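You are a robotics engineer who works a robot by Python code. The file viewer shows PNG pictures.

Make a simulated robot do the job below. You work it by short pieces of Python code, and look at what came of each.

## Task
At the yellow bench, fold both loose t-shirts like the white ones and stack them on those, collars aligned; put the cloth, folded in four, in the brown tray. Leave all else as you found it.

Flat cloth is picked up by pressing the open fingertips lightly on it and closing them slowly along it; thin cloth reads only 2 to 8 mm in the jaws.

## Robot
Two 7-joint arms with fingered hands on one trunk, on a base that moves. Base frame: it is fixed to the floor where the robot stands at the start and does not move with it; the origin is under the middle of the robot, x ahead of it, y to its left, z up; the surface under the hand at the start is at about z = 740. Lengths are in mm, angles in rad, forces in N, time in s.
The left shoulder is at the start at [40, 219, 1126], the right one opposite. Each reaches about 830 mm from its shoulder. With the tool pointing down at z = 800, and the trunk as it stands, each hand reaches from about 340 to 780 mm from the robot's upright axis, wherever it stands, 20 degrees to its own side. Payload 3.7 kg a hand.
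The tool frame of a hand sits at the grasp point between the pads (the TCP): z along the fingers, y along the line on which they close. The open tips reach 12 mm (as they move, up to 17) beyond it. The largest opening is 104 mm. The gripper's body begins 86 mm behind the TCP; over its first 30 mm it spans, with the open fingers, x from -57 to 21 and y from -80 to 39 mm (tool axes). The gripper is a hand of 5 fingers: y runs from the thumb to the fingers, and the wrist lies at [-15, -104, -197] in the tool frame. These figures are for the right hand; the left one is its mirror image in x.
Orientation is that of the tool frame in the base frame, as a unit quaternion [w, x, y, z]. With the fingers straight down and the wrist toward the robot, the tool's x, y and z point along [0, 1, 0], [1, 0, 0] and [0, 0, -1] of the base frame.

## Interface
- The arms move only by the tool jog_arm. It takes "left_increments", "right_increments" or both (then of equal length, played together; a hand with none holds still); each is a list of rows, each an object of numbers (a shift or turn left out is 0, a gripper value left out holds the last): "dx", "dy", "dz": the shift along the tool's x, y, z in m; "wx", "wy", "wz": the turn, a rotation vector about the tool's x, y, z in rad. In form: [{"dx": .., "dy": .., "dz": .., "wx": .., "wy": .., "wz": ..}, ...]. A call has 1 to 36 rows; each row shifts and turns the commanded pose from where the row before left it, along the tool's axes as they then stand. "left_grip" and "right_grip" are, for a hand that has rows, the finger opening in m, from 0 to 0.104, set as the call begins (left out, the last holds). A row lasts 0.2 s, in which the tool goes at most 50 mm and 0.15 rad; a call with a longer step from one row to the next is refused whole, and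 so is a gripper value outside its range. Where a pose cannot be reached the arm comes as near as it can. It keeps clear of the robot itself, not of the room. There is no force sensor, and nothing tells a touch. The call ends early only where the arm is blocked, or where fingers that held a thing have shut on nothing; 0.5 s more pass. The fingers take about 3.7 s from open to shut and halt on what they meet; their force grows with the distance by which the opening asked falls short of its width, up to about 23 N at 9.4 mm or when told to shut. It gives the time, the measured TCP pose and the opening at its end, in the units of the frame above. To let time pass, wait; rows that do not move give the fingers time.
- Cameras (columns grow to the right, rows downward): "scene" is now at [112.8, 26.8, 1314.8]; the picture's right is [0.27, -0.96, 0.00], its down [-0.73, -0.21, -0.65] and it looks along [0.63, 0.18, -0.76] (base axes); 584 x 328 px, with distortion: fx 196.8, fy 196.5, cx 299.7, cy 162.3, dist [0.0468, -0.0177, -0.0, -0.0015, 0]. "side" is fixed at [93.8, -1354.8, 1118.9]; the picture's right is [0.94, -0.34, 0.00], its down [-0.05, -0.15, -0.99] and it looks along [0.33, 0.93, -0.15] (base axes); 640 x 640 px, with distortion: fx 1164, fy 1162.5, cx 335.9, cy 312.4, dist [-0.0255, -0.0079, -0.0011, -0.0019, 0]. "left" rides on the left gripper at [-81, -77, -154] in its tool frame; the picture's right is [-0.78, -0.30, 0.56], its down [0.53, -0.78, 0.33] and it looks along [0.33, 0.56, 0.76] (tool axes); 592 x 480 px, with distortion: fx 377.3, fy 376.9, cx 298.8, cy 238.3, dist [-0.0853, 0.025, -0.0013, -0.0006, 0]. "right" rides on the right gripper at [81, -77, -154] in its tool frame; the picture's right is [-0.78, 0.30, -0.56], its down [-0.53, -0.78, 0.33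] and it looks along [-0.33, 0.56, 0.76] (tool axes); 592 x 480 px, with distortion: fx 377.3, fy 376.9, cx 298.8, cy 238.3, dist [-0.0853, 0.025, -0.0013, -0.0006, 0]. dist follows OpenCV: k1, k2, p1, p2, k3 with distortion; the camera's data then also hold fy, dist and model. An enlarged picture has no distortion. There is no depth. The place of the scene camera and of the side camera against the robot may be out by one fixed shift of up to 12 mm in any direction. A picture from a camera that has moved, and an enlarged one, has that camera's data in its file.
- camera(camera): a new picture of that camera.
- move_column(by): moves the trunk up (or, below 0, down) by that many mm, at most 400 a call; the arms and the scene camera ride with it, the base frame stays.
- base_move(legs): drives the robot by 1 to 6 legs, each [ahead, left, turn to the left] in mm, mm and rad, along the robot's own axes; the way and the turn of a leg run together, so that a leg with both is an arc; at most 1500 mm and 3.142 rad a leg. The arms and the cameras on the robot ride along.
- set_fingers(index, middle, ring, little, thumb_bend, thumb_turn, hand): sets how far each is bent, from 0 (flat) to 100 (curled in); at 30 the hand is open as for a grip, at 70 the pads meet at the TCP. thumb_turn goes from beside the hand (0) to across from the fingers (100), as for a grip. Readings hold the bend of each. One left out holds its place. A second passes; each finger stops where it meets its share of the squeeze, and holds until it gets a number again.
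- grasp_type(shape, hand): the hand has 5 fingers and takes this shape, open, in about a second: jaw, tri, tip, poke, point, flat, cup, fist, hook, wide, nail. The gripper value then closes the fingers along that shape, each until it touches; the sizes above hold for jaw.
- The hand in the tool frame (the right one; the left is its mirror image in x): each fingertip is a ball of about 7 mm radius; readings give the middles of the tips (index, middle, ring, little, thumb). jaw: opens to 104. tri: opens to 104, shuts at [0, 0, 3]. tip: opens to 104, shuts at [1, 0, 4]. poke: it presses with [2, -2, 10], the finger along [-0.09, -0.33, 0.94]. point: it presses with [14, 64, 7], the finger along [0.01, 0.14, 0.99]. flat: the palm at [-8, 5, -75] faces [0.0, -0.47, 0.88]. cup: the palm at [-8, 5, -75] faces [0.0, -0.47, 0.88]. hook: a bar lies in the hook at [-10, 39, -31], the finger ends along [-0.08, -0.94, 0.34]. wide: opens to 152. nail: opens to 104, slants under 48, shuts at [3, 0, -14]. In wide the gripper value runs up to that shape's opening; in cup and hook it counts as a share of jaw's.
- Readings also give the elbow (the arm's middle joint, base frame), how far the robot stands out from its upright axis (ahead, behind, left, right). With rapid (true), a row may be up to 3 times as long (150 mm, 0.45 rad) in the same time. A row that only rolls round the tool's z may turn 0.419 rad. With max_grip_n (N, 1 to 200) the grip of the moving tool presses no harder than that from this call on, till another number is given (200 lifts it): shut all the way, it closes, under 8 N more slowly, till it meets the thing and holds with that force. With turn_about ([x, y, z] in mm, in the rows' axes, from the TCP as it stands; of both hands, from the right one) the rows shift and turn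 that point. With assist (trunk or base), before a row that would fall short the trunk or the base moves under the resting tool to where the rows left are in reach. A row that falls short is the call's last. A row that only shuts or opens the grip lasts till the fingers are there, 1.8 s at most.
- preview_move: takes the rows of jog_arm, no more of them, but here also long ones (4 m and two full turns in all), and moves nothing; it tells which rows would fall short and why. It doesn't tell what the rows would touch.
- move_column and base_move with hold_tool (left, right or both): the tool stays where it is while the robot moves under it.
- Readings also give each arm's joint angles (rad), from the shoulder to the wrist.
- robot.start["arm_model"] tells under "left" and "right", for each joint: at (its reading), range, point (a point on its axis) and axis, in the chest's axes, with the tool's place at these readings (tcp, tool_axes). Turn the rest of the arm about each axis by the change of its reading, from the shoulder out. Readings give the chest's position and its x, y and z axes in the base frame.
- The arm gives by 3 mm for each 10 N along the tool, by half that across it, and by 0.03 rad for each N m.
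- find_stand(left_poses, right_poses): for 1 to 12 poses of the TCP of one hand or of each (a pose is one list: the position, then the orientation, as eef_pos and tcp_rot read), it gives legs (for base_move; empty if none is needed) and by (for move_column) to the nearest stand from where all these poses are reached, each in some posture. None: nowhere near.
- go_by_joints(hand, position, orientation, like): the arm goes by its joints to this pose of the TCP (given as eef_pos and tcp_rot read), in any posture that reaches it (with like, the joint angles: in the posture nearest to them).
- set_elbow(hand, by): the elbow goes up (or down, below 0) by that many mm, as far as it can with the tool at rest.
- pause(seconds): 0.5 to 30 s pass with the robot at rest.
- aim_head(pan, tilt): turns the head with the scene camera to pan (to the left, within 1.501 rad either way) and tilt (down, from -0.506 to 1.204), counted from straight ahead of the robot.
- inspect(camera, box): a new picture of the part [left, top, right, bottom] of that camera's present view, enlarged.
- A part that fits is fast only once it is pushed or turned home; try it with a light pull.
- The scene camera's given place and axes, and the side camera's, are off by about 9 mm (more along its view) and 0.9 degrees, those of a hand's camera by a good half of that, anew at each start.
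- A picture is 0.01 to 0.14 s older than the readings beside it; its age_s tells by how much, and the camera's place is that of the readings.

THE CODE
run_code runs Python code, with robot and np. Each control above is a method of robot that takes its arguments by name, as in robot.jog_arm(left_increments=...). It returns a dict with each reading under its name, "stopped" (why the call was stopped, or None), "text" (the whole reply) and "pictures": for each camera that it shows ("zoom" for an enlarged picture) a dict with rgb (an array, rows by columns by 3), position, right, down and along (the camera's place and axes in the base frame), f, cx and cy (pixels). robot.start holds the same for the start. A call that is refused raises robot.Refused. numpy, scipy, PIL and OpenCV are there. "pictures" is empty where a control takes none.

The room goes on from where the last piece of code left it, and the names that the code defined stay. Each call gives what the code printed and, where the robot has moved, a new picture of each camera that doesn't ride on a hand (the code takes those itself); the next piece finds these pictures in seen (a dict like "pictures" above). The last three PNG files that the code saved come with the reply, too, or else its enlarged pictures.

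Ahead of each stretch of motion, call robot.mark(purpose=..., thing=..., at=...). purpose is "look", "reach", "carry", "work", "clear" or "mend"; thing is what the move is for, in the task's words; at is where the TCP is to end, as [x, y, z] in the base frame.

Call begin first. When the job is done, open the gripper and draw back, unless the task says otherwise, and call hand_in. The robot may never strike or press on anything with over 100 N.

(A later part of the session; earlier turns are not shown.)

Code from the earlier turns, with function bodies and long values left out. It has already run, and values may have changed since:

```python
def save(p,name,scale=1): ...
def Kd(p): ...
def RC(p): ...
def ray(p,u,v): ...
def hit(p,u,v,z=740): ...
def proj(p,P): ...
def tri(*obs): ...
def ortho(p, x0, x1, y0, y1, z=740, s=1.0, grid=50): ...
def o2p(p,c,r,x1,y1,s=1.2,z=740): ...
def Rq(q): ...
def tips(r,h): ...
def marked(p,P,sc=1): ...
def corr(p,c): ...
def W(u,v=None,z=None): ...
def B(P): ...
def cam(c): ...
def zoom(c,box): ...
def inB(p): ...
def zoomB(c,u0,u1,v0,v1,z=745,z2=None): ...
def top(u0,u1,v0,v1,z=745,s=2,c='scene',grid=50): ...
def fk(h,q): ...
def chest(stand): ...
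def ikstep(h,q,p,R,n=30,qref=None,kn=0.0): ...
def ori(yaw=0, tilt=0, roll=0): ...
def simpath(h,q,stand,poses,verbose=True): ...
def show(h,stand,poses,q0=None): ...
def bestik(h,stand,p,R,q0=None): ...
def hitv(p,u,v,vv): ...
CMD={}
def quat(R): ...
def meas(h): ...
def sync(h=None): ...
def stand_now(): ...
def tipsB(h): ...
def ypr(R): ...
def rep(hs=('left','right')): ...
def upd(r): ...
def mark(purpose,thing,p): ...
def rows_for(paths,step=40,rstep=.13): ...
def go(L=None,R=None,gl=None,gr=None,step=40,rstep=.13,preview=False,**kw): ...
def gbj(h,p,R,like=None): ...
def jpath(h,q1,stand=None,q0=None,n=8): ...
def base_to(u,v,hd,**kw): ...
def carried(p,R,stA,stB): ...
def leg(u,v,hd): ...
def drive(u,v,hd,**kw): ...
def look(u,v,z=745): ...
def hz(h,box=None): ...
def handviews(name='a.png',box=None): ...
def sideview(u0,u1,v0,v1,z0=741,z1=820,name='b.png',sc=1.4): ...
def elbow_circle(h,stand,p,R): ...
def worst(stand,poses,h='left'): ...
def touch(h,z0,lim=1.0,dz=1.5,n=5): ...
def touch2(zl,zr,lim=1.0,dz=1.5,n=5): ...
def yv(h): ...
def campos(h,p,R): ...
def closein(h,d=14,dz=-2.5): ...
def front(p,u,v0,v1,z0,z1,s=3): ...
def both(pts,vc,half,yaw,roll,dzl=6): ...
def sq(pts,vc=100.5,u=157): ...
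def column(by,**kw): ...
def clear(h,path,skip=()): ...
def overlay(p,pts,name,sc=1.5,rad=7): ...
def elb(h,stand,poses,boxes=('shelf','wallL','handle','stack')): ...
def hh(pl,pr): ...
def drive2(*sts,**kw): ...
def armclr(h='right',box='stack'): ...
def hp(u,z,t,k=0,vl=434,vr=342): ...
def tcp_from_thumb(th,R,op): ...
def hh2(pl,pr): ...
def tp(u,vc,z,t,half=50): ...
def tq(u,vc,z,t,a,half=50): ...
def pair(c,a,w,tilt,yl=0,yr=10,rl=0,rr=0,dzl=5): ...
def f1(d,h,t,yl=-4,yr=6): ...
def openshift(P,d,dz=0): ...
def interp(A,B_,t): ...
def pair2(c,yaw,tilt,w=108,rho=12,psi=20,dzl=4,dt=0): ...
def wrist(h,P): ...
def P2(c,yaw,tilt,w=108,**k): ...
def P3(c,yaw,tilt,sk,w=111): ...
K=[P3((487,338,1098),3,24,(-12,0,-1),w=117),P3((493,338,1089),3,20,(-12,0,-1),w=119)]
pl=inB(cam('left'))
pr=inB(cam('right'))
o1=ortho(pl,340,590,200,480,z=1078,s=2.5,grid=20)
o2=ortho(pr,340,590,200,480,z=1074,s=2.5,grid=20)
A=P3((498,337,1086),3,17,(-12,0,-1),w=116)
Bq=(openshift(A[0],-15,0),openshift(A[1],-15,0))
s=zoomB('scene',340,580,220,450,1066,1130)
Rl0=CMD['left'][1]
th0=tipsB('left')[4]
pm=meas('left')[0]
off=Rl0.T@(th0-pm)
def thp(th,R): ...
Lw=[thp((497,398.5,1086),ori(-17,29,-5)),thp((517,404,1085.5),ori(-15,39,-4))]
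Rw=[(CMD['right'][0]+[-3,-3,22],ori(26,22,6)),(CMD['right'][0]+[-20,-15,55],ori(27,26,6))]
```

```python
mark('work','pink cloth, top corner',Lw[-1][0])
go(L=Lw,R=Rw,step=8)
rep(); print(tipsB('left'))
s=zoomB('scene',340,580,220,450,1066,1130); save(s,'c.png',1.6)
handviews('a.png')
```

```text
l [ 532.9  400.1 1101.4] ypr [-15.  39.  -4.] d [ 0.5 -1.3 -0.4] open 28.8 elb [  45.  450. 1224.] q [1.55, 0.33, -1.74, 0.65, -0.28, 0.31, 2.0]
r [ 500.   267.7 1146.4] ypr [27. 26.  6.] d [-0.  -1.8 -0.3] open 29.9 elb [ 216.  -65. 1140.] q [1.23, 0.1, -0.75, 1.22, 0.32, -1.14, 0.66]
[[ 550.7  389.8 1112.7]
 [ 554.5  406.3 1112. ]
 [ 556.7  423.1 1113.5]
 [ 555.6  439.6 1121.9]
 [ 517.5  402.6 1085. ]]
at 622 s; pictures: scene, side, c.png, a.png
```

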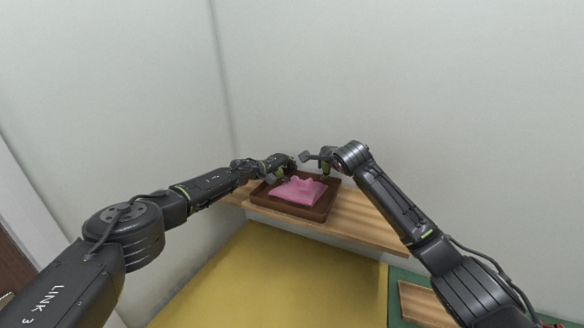

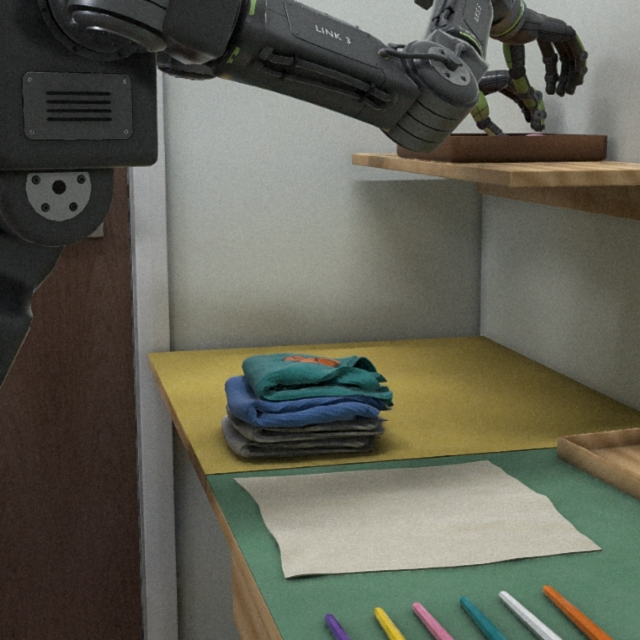

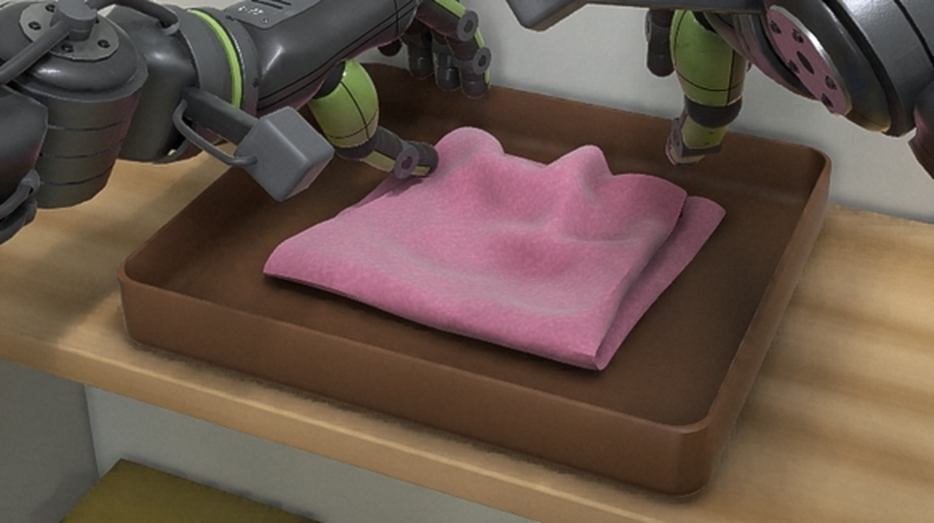

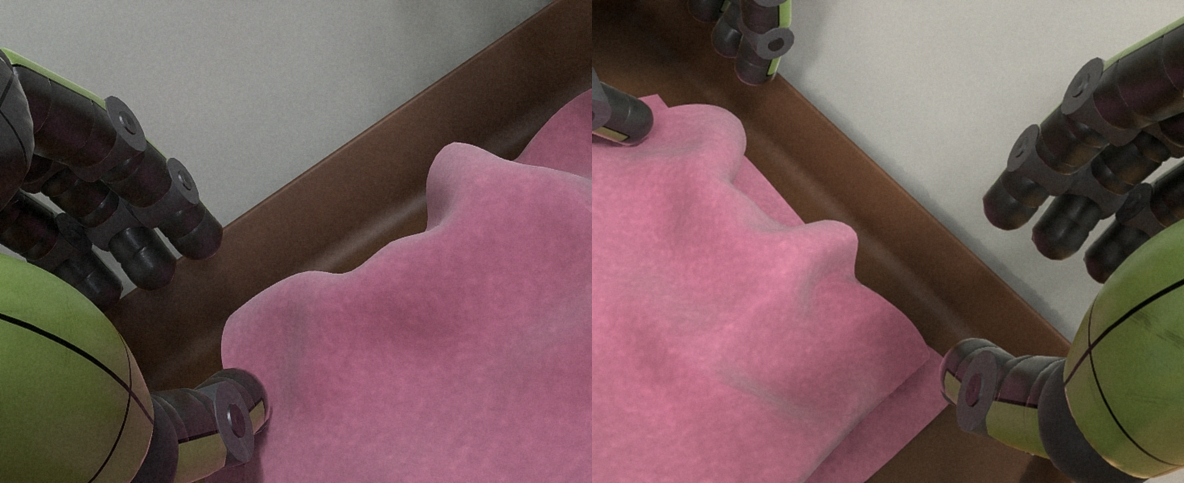

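```python
Lw=[thp((518,419,1085.5),ori(-15,39,-4)),thp((515,422,1110),ori(-15,39,-4)),thp((480,425,1150),ori(-14,36,-4))]
print(clear('left',Lw,skip=('tray',)),worst(stand_now(),Lw))
for p in Lw[:1]: print(np.round([p[0]+p[1]@np.array(t) for t in ([-6,22,3],[11,22,4],[28,23,0],[43,22,-15])]))
go(L=Lw,step=[5,12,20])
rep()
s=zoomB('scene',340,580,220,470,1066,1110); save(s,'c.png',1.6)
handviews('a.png')
save(ortho(s,340,590,200,480,z=1076,s=3,grid=20),'b.png')
```

```text
left clearance (23, 'wallB', 0)
23 [(446, 597), (454, 594), (494, 566)]
[[ 550.  406. 1114.]
 [ 555.  423. 1112.]
 [ 558.  440. 1114.]
 [ 552.  458. 1124.]]
l [ 496.7  422.2 1165.3] ypr [-14.  36.  -4.] d [ 0.4 -0.2 -0.2] open 28.8 elb [  10.  486. 1294.] q [1.81, 0.48, -2.0, 0.92, -0.32, 0.27, 2.29]
r [ 500.3  268.2 1145.9] ypr [27. 26.  6.] d [ 0.2 -1.3 -0.8] open 29.9 elb [ 216.  -65. 1140.] q [1.23, 0.1, -0.75, 1.22, 0.32, -1.14, 0.66]
at 625 s; pictures: scene, side, c.png, a.png, b.png
```

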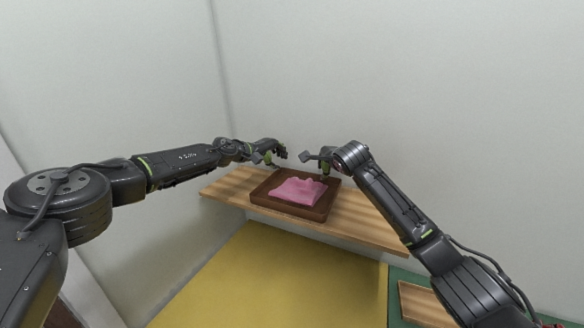

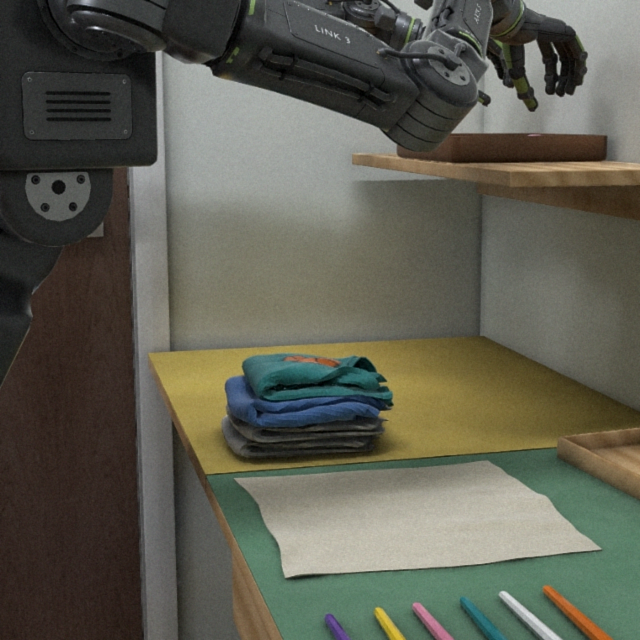

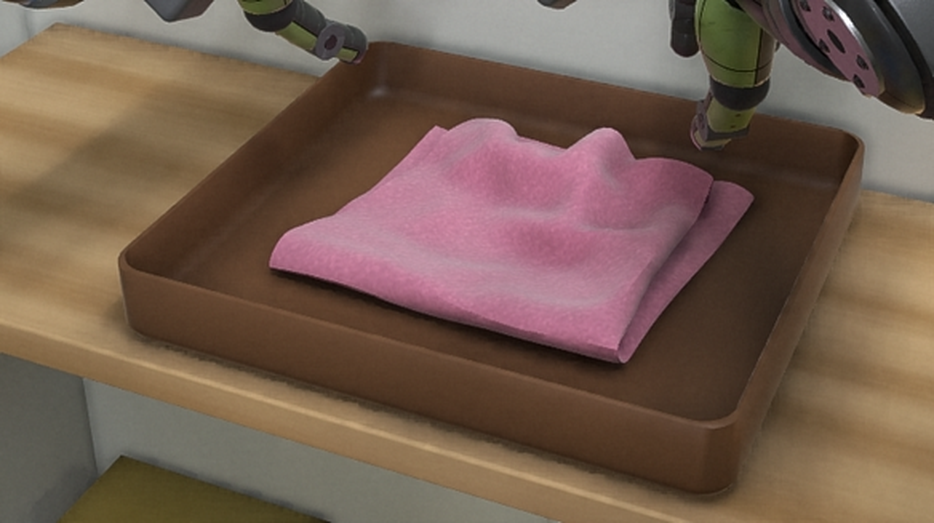

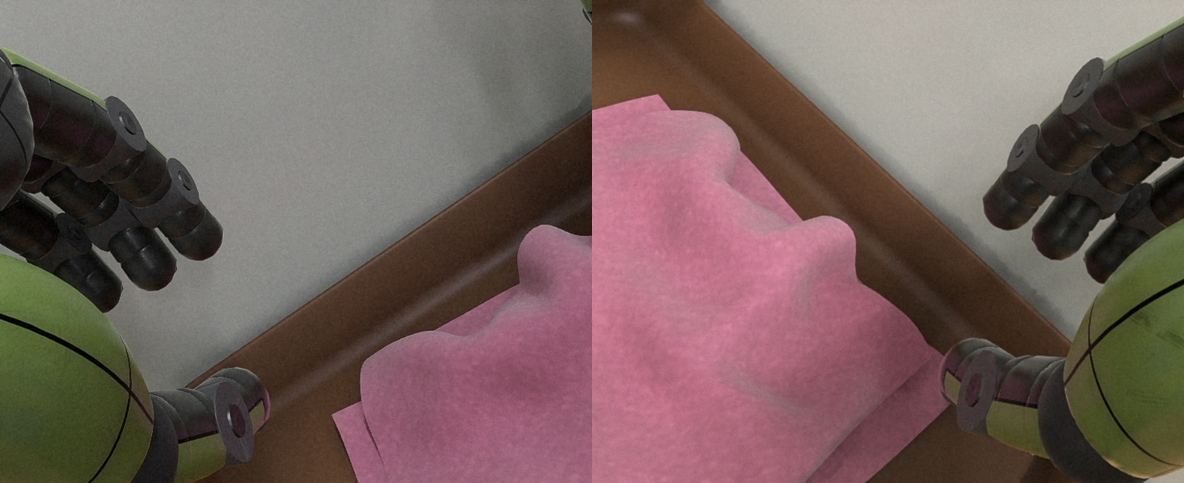

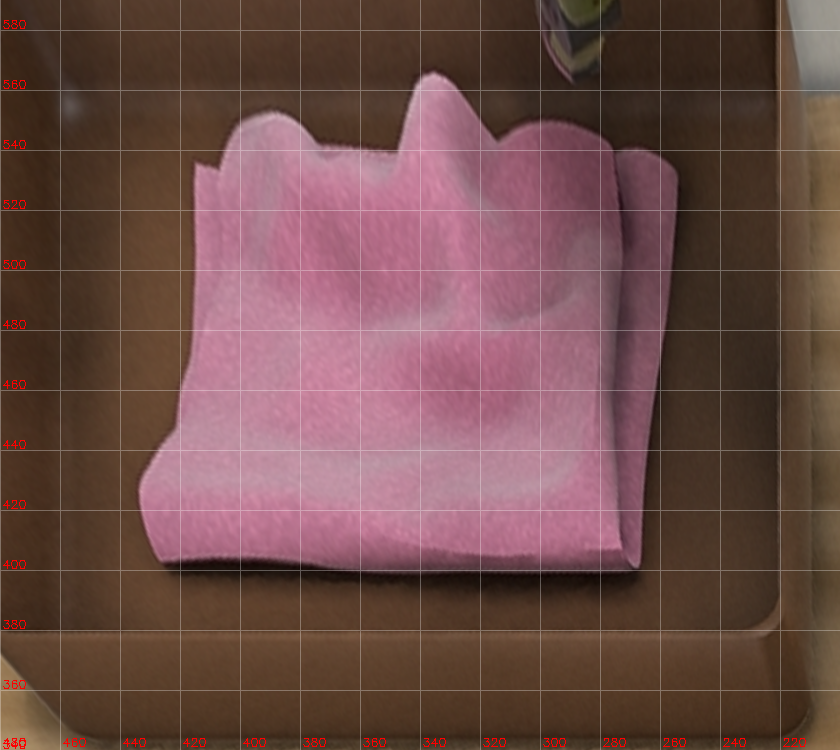

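```python
Lw=[(np.array([335,415,1205.]),ori(-12,40,-4))]; Rw=[(np.array([335,205,1200.]),ori(26,36,5))]
st=stand_now()
print(hh(Lw[0],Rw[0]),worst(st,Lw),elb('right',st,Rw,boxes=('shelf','tray')))
assert clear('left',[CMD['left'][:2]]+Lw)>20 and clear('right',[CMD['right'][:2]]+Rw)>15
go(L=Lw,R=Rw,gl=70,gr=70,step=25,preview=True)
mark('clear','pink cloth',Lw[0][0])
go(L=Lw,R=Rw,gl=70,gr=70,step=25)
rep()
s=zoomB('scene',340,580,200,480,1066,1110); save(s,'c.png',1.6)
sideview(20,250,10,200,741,860,name='b.png')
```

```text
105 [(581, 410)] [('shelf', 178, 344)]
left clearance (58, 'wallB', 0)
right clearance (41, 'wallB', 0)
8 rows: every row is in reach
l [ 334.2  414.9 1204.8] ypr [-12.  40.  -4.] d [-0.8 -0.1 -0.2] open 71.3 elb [-140.  550. 1368.] q [2.34, 0.89, -2.44, 1.81, -0.27, -0.13, 2.34]
r [ 334.   204.2 1200.3] ypr [26. 36.  5.] d [-1.  -0.8  0.3] open 70.6 elb [ 209. -117. 1100.] q [1.08, 0.26, -0.79, 2.09, 0.14, -1.66, 0.89]
at 627 s; pictures: scene, side, c.png, b.png
```

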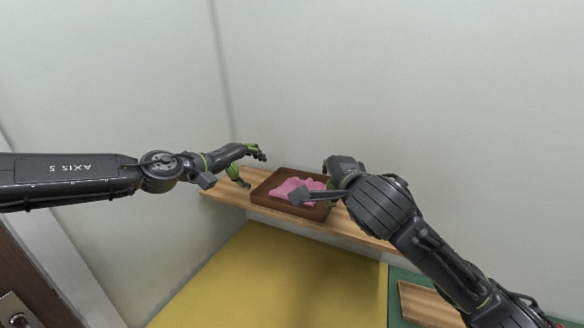

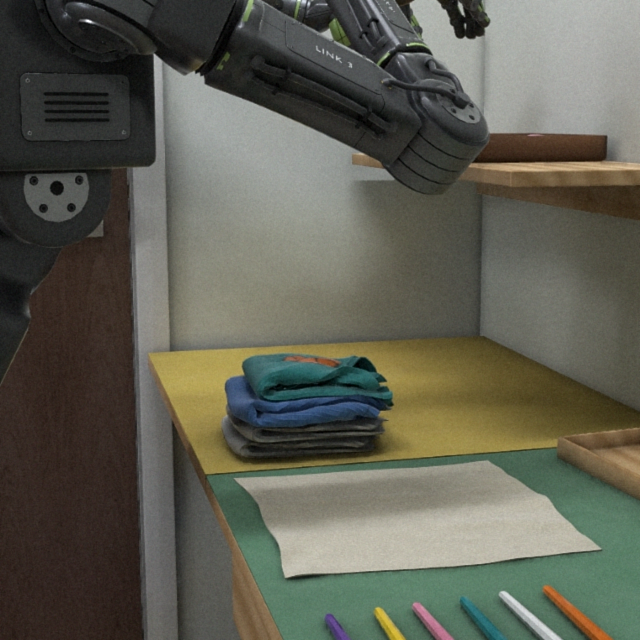

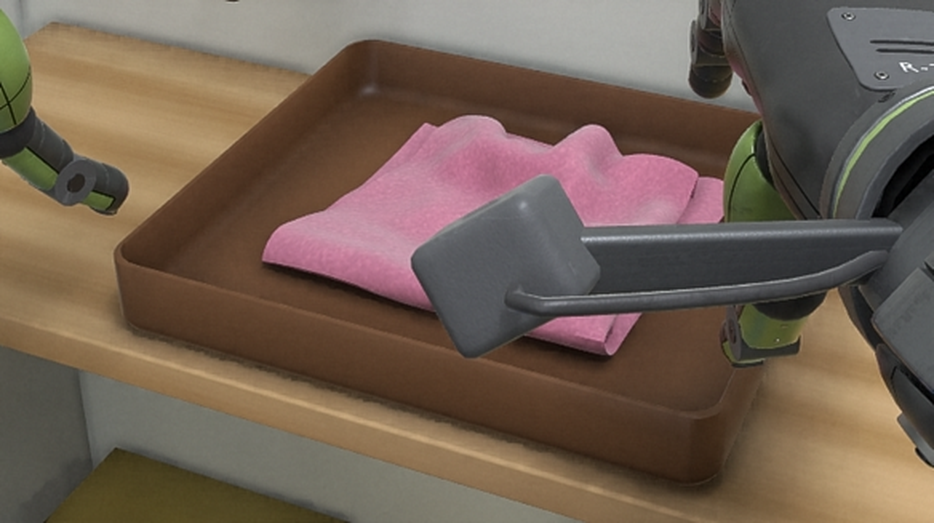

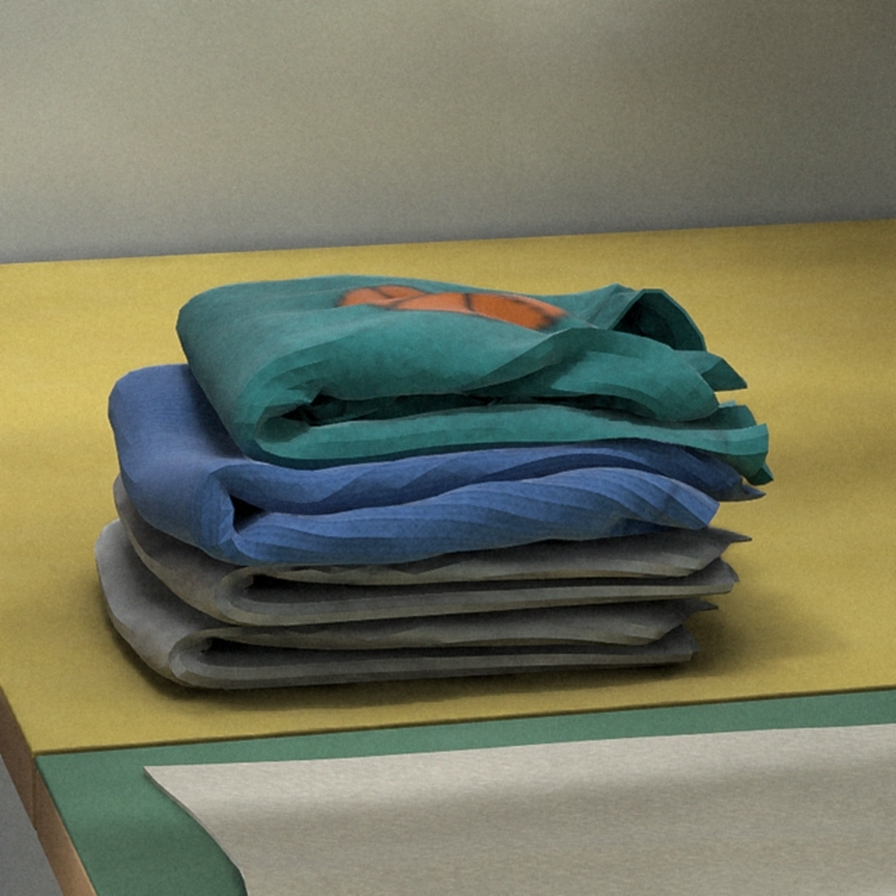

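```python
st0=stand_now(); st1=(st0[0]-140*np.cos(np.radians(st0[2])),st0[1]-140*np.sin(np.radians(st0[2])),st0[2],st0[3])
mark('clear','pink cloth',carried(*CMD['left'][:2],st0,st1)[0])
drive(*st1[:3])
rep()
s=zoomB('scene',340,580,200,480,1066,1110); save(s,'c.png',1.6)
```

```text
stand [-311.9   13.3   18.7 1232.6] None [660.0, 290.0, 540.0, 350.0]
l [ 205.   374.8 1205.4] ypr [-12.  40.  -4.] d [0. 0. 0.] open 71.3 elb [-268.  510. 1368.] q [2.34, 0.89, -2.43, 1.81, -0.27, -0.13, 2.34]
r [ 204.7  163.8 1201.4] ypr [26. 36.  5.] d [0. 0. 0.] open 70.6 elb [  82. -158. 1099.] q [1.08, 0.26, -0.79, 2.09, 0.14, -1.66, 0.89]
at 629 s; pictures: scene, side, c.png
```

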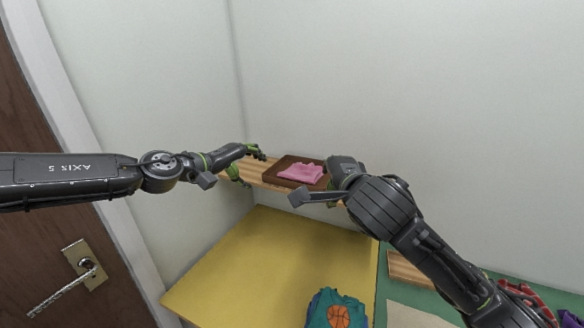

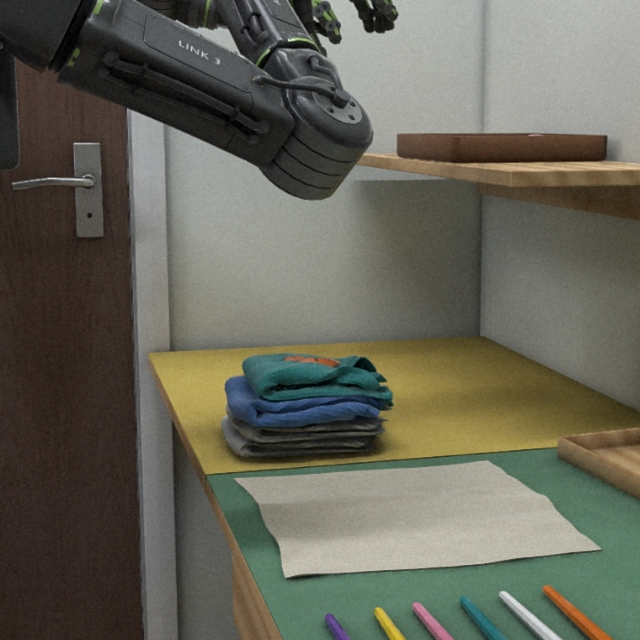

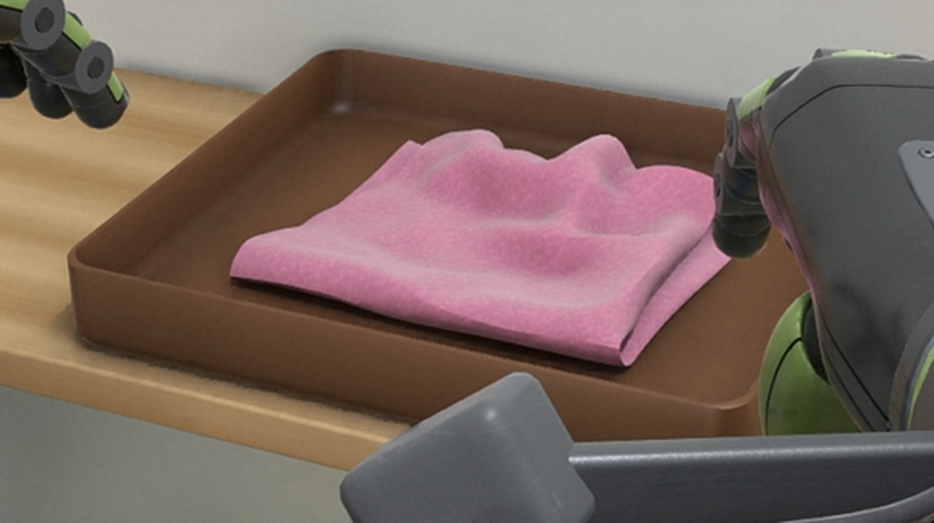

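Request:
hand_in()

```text
Handed in.
```

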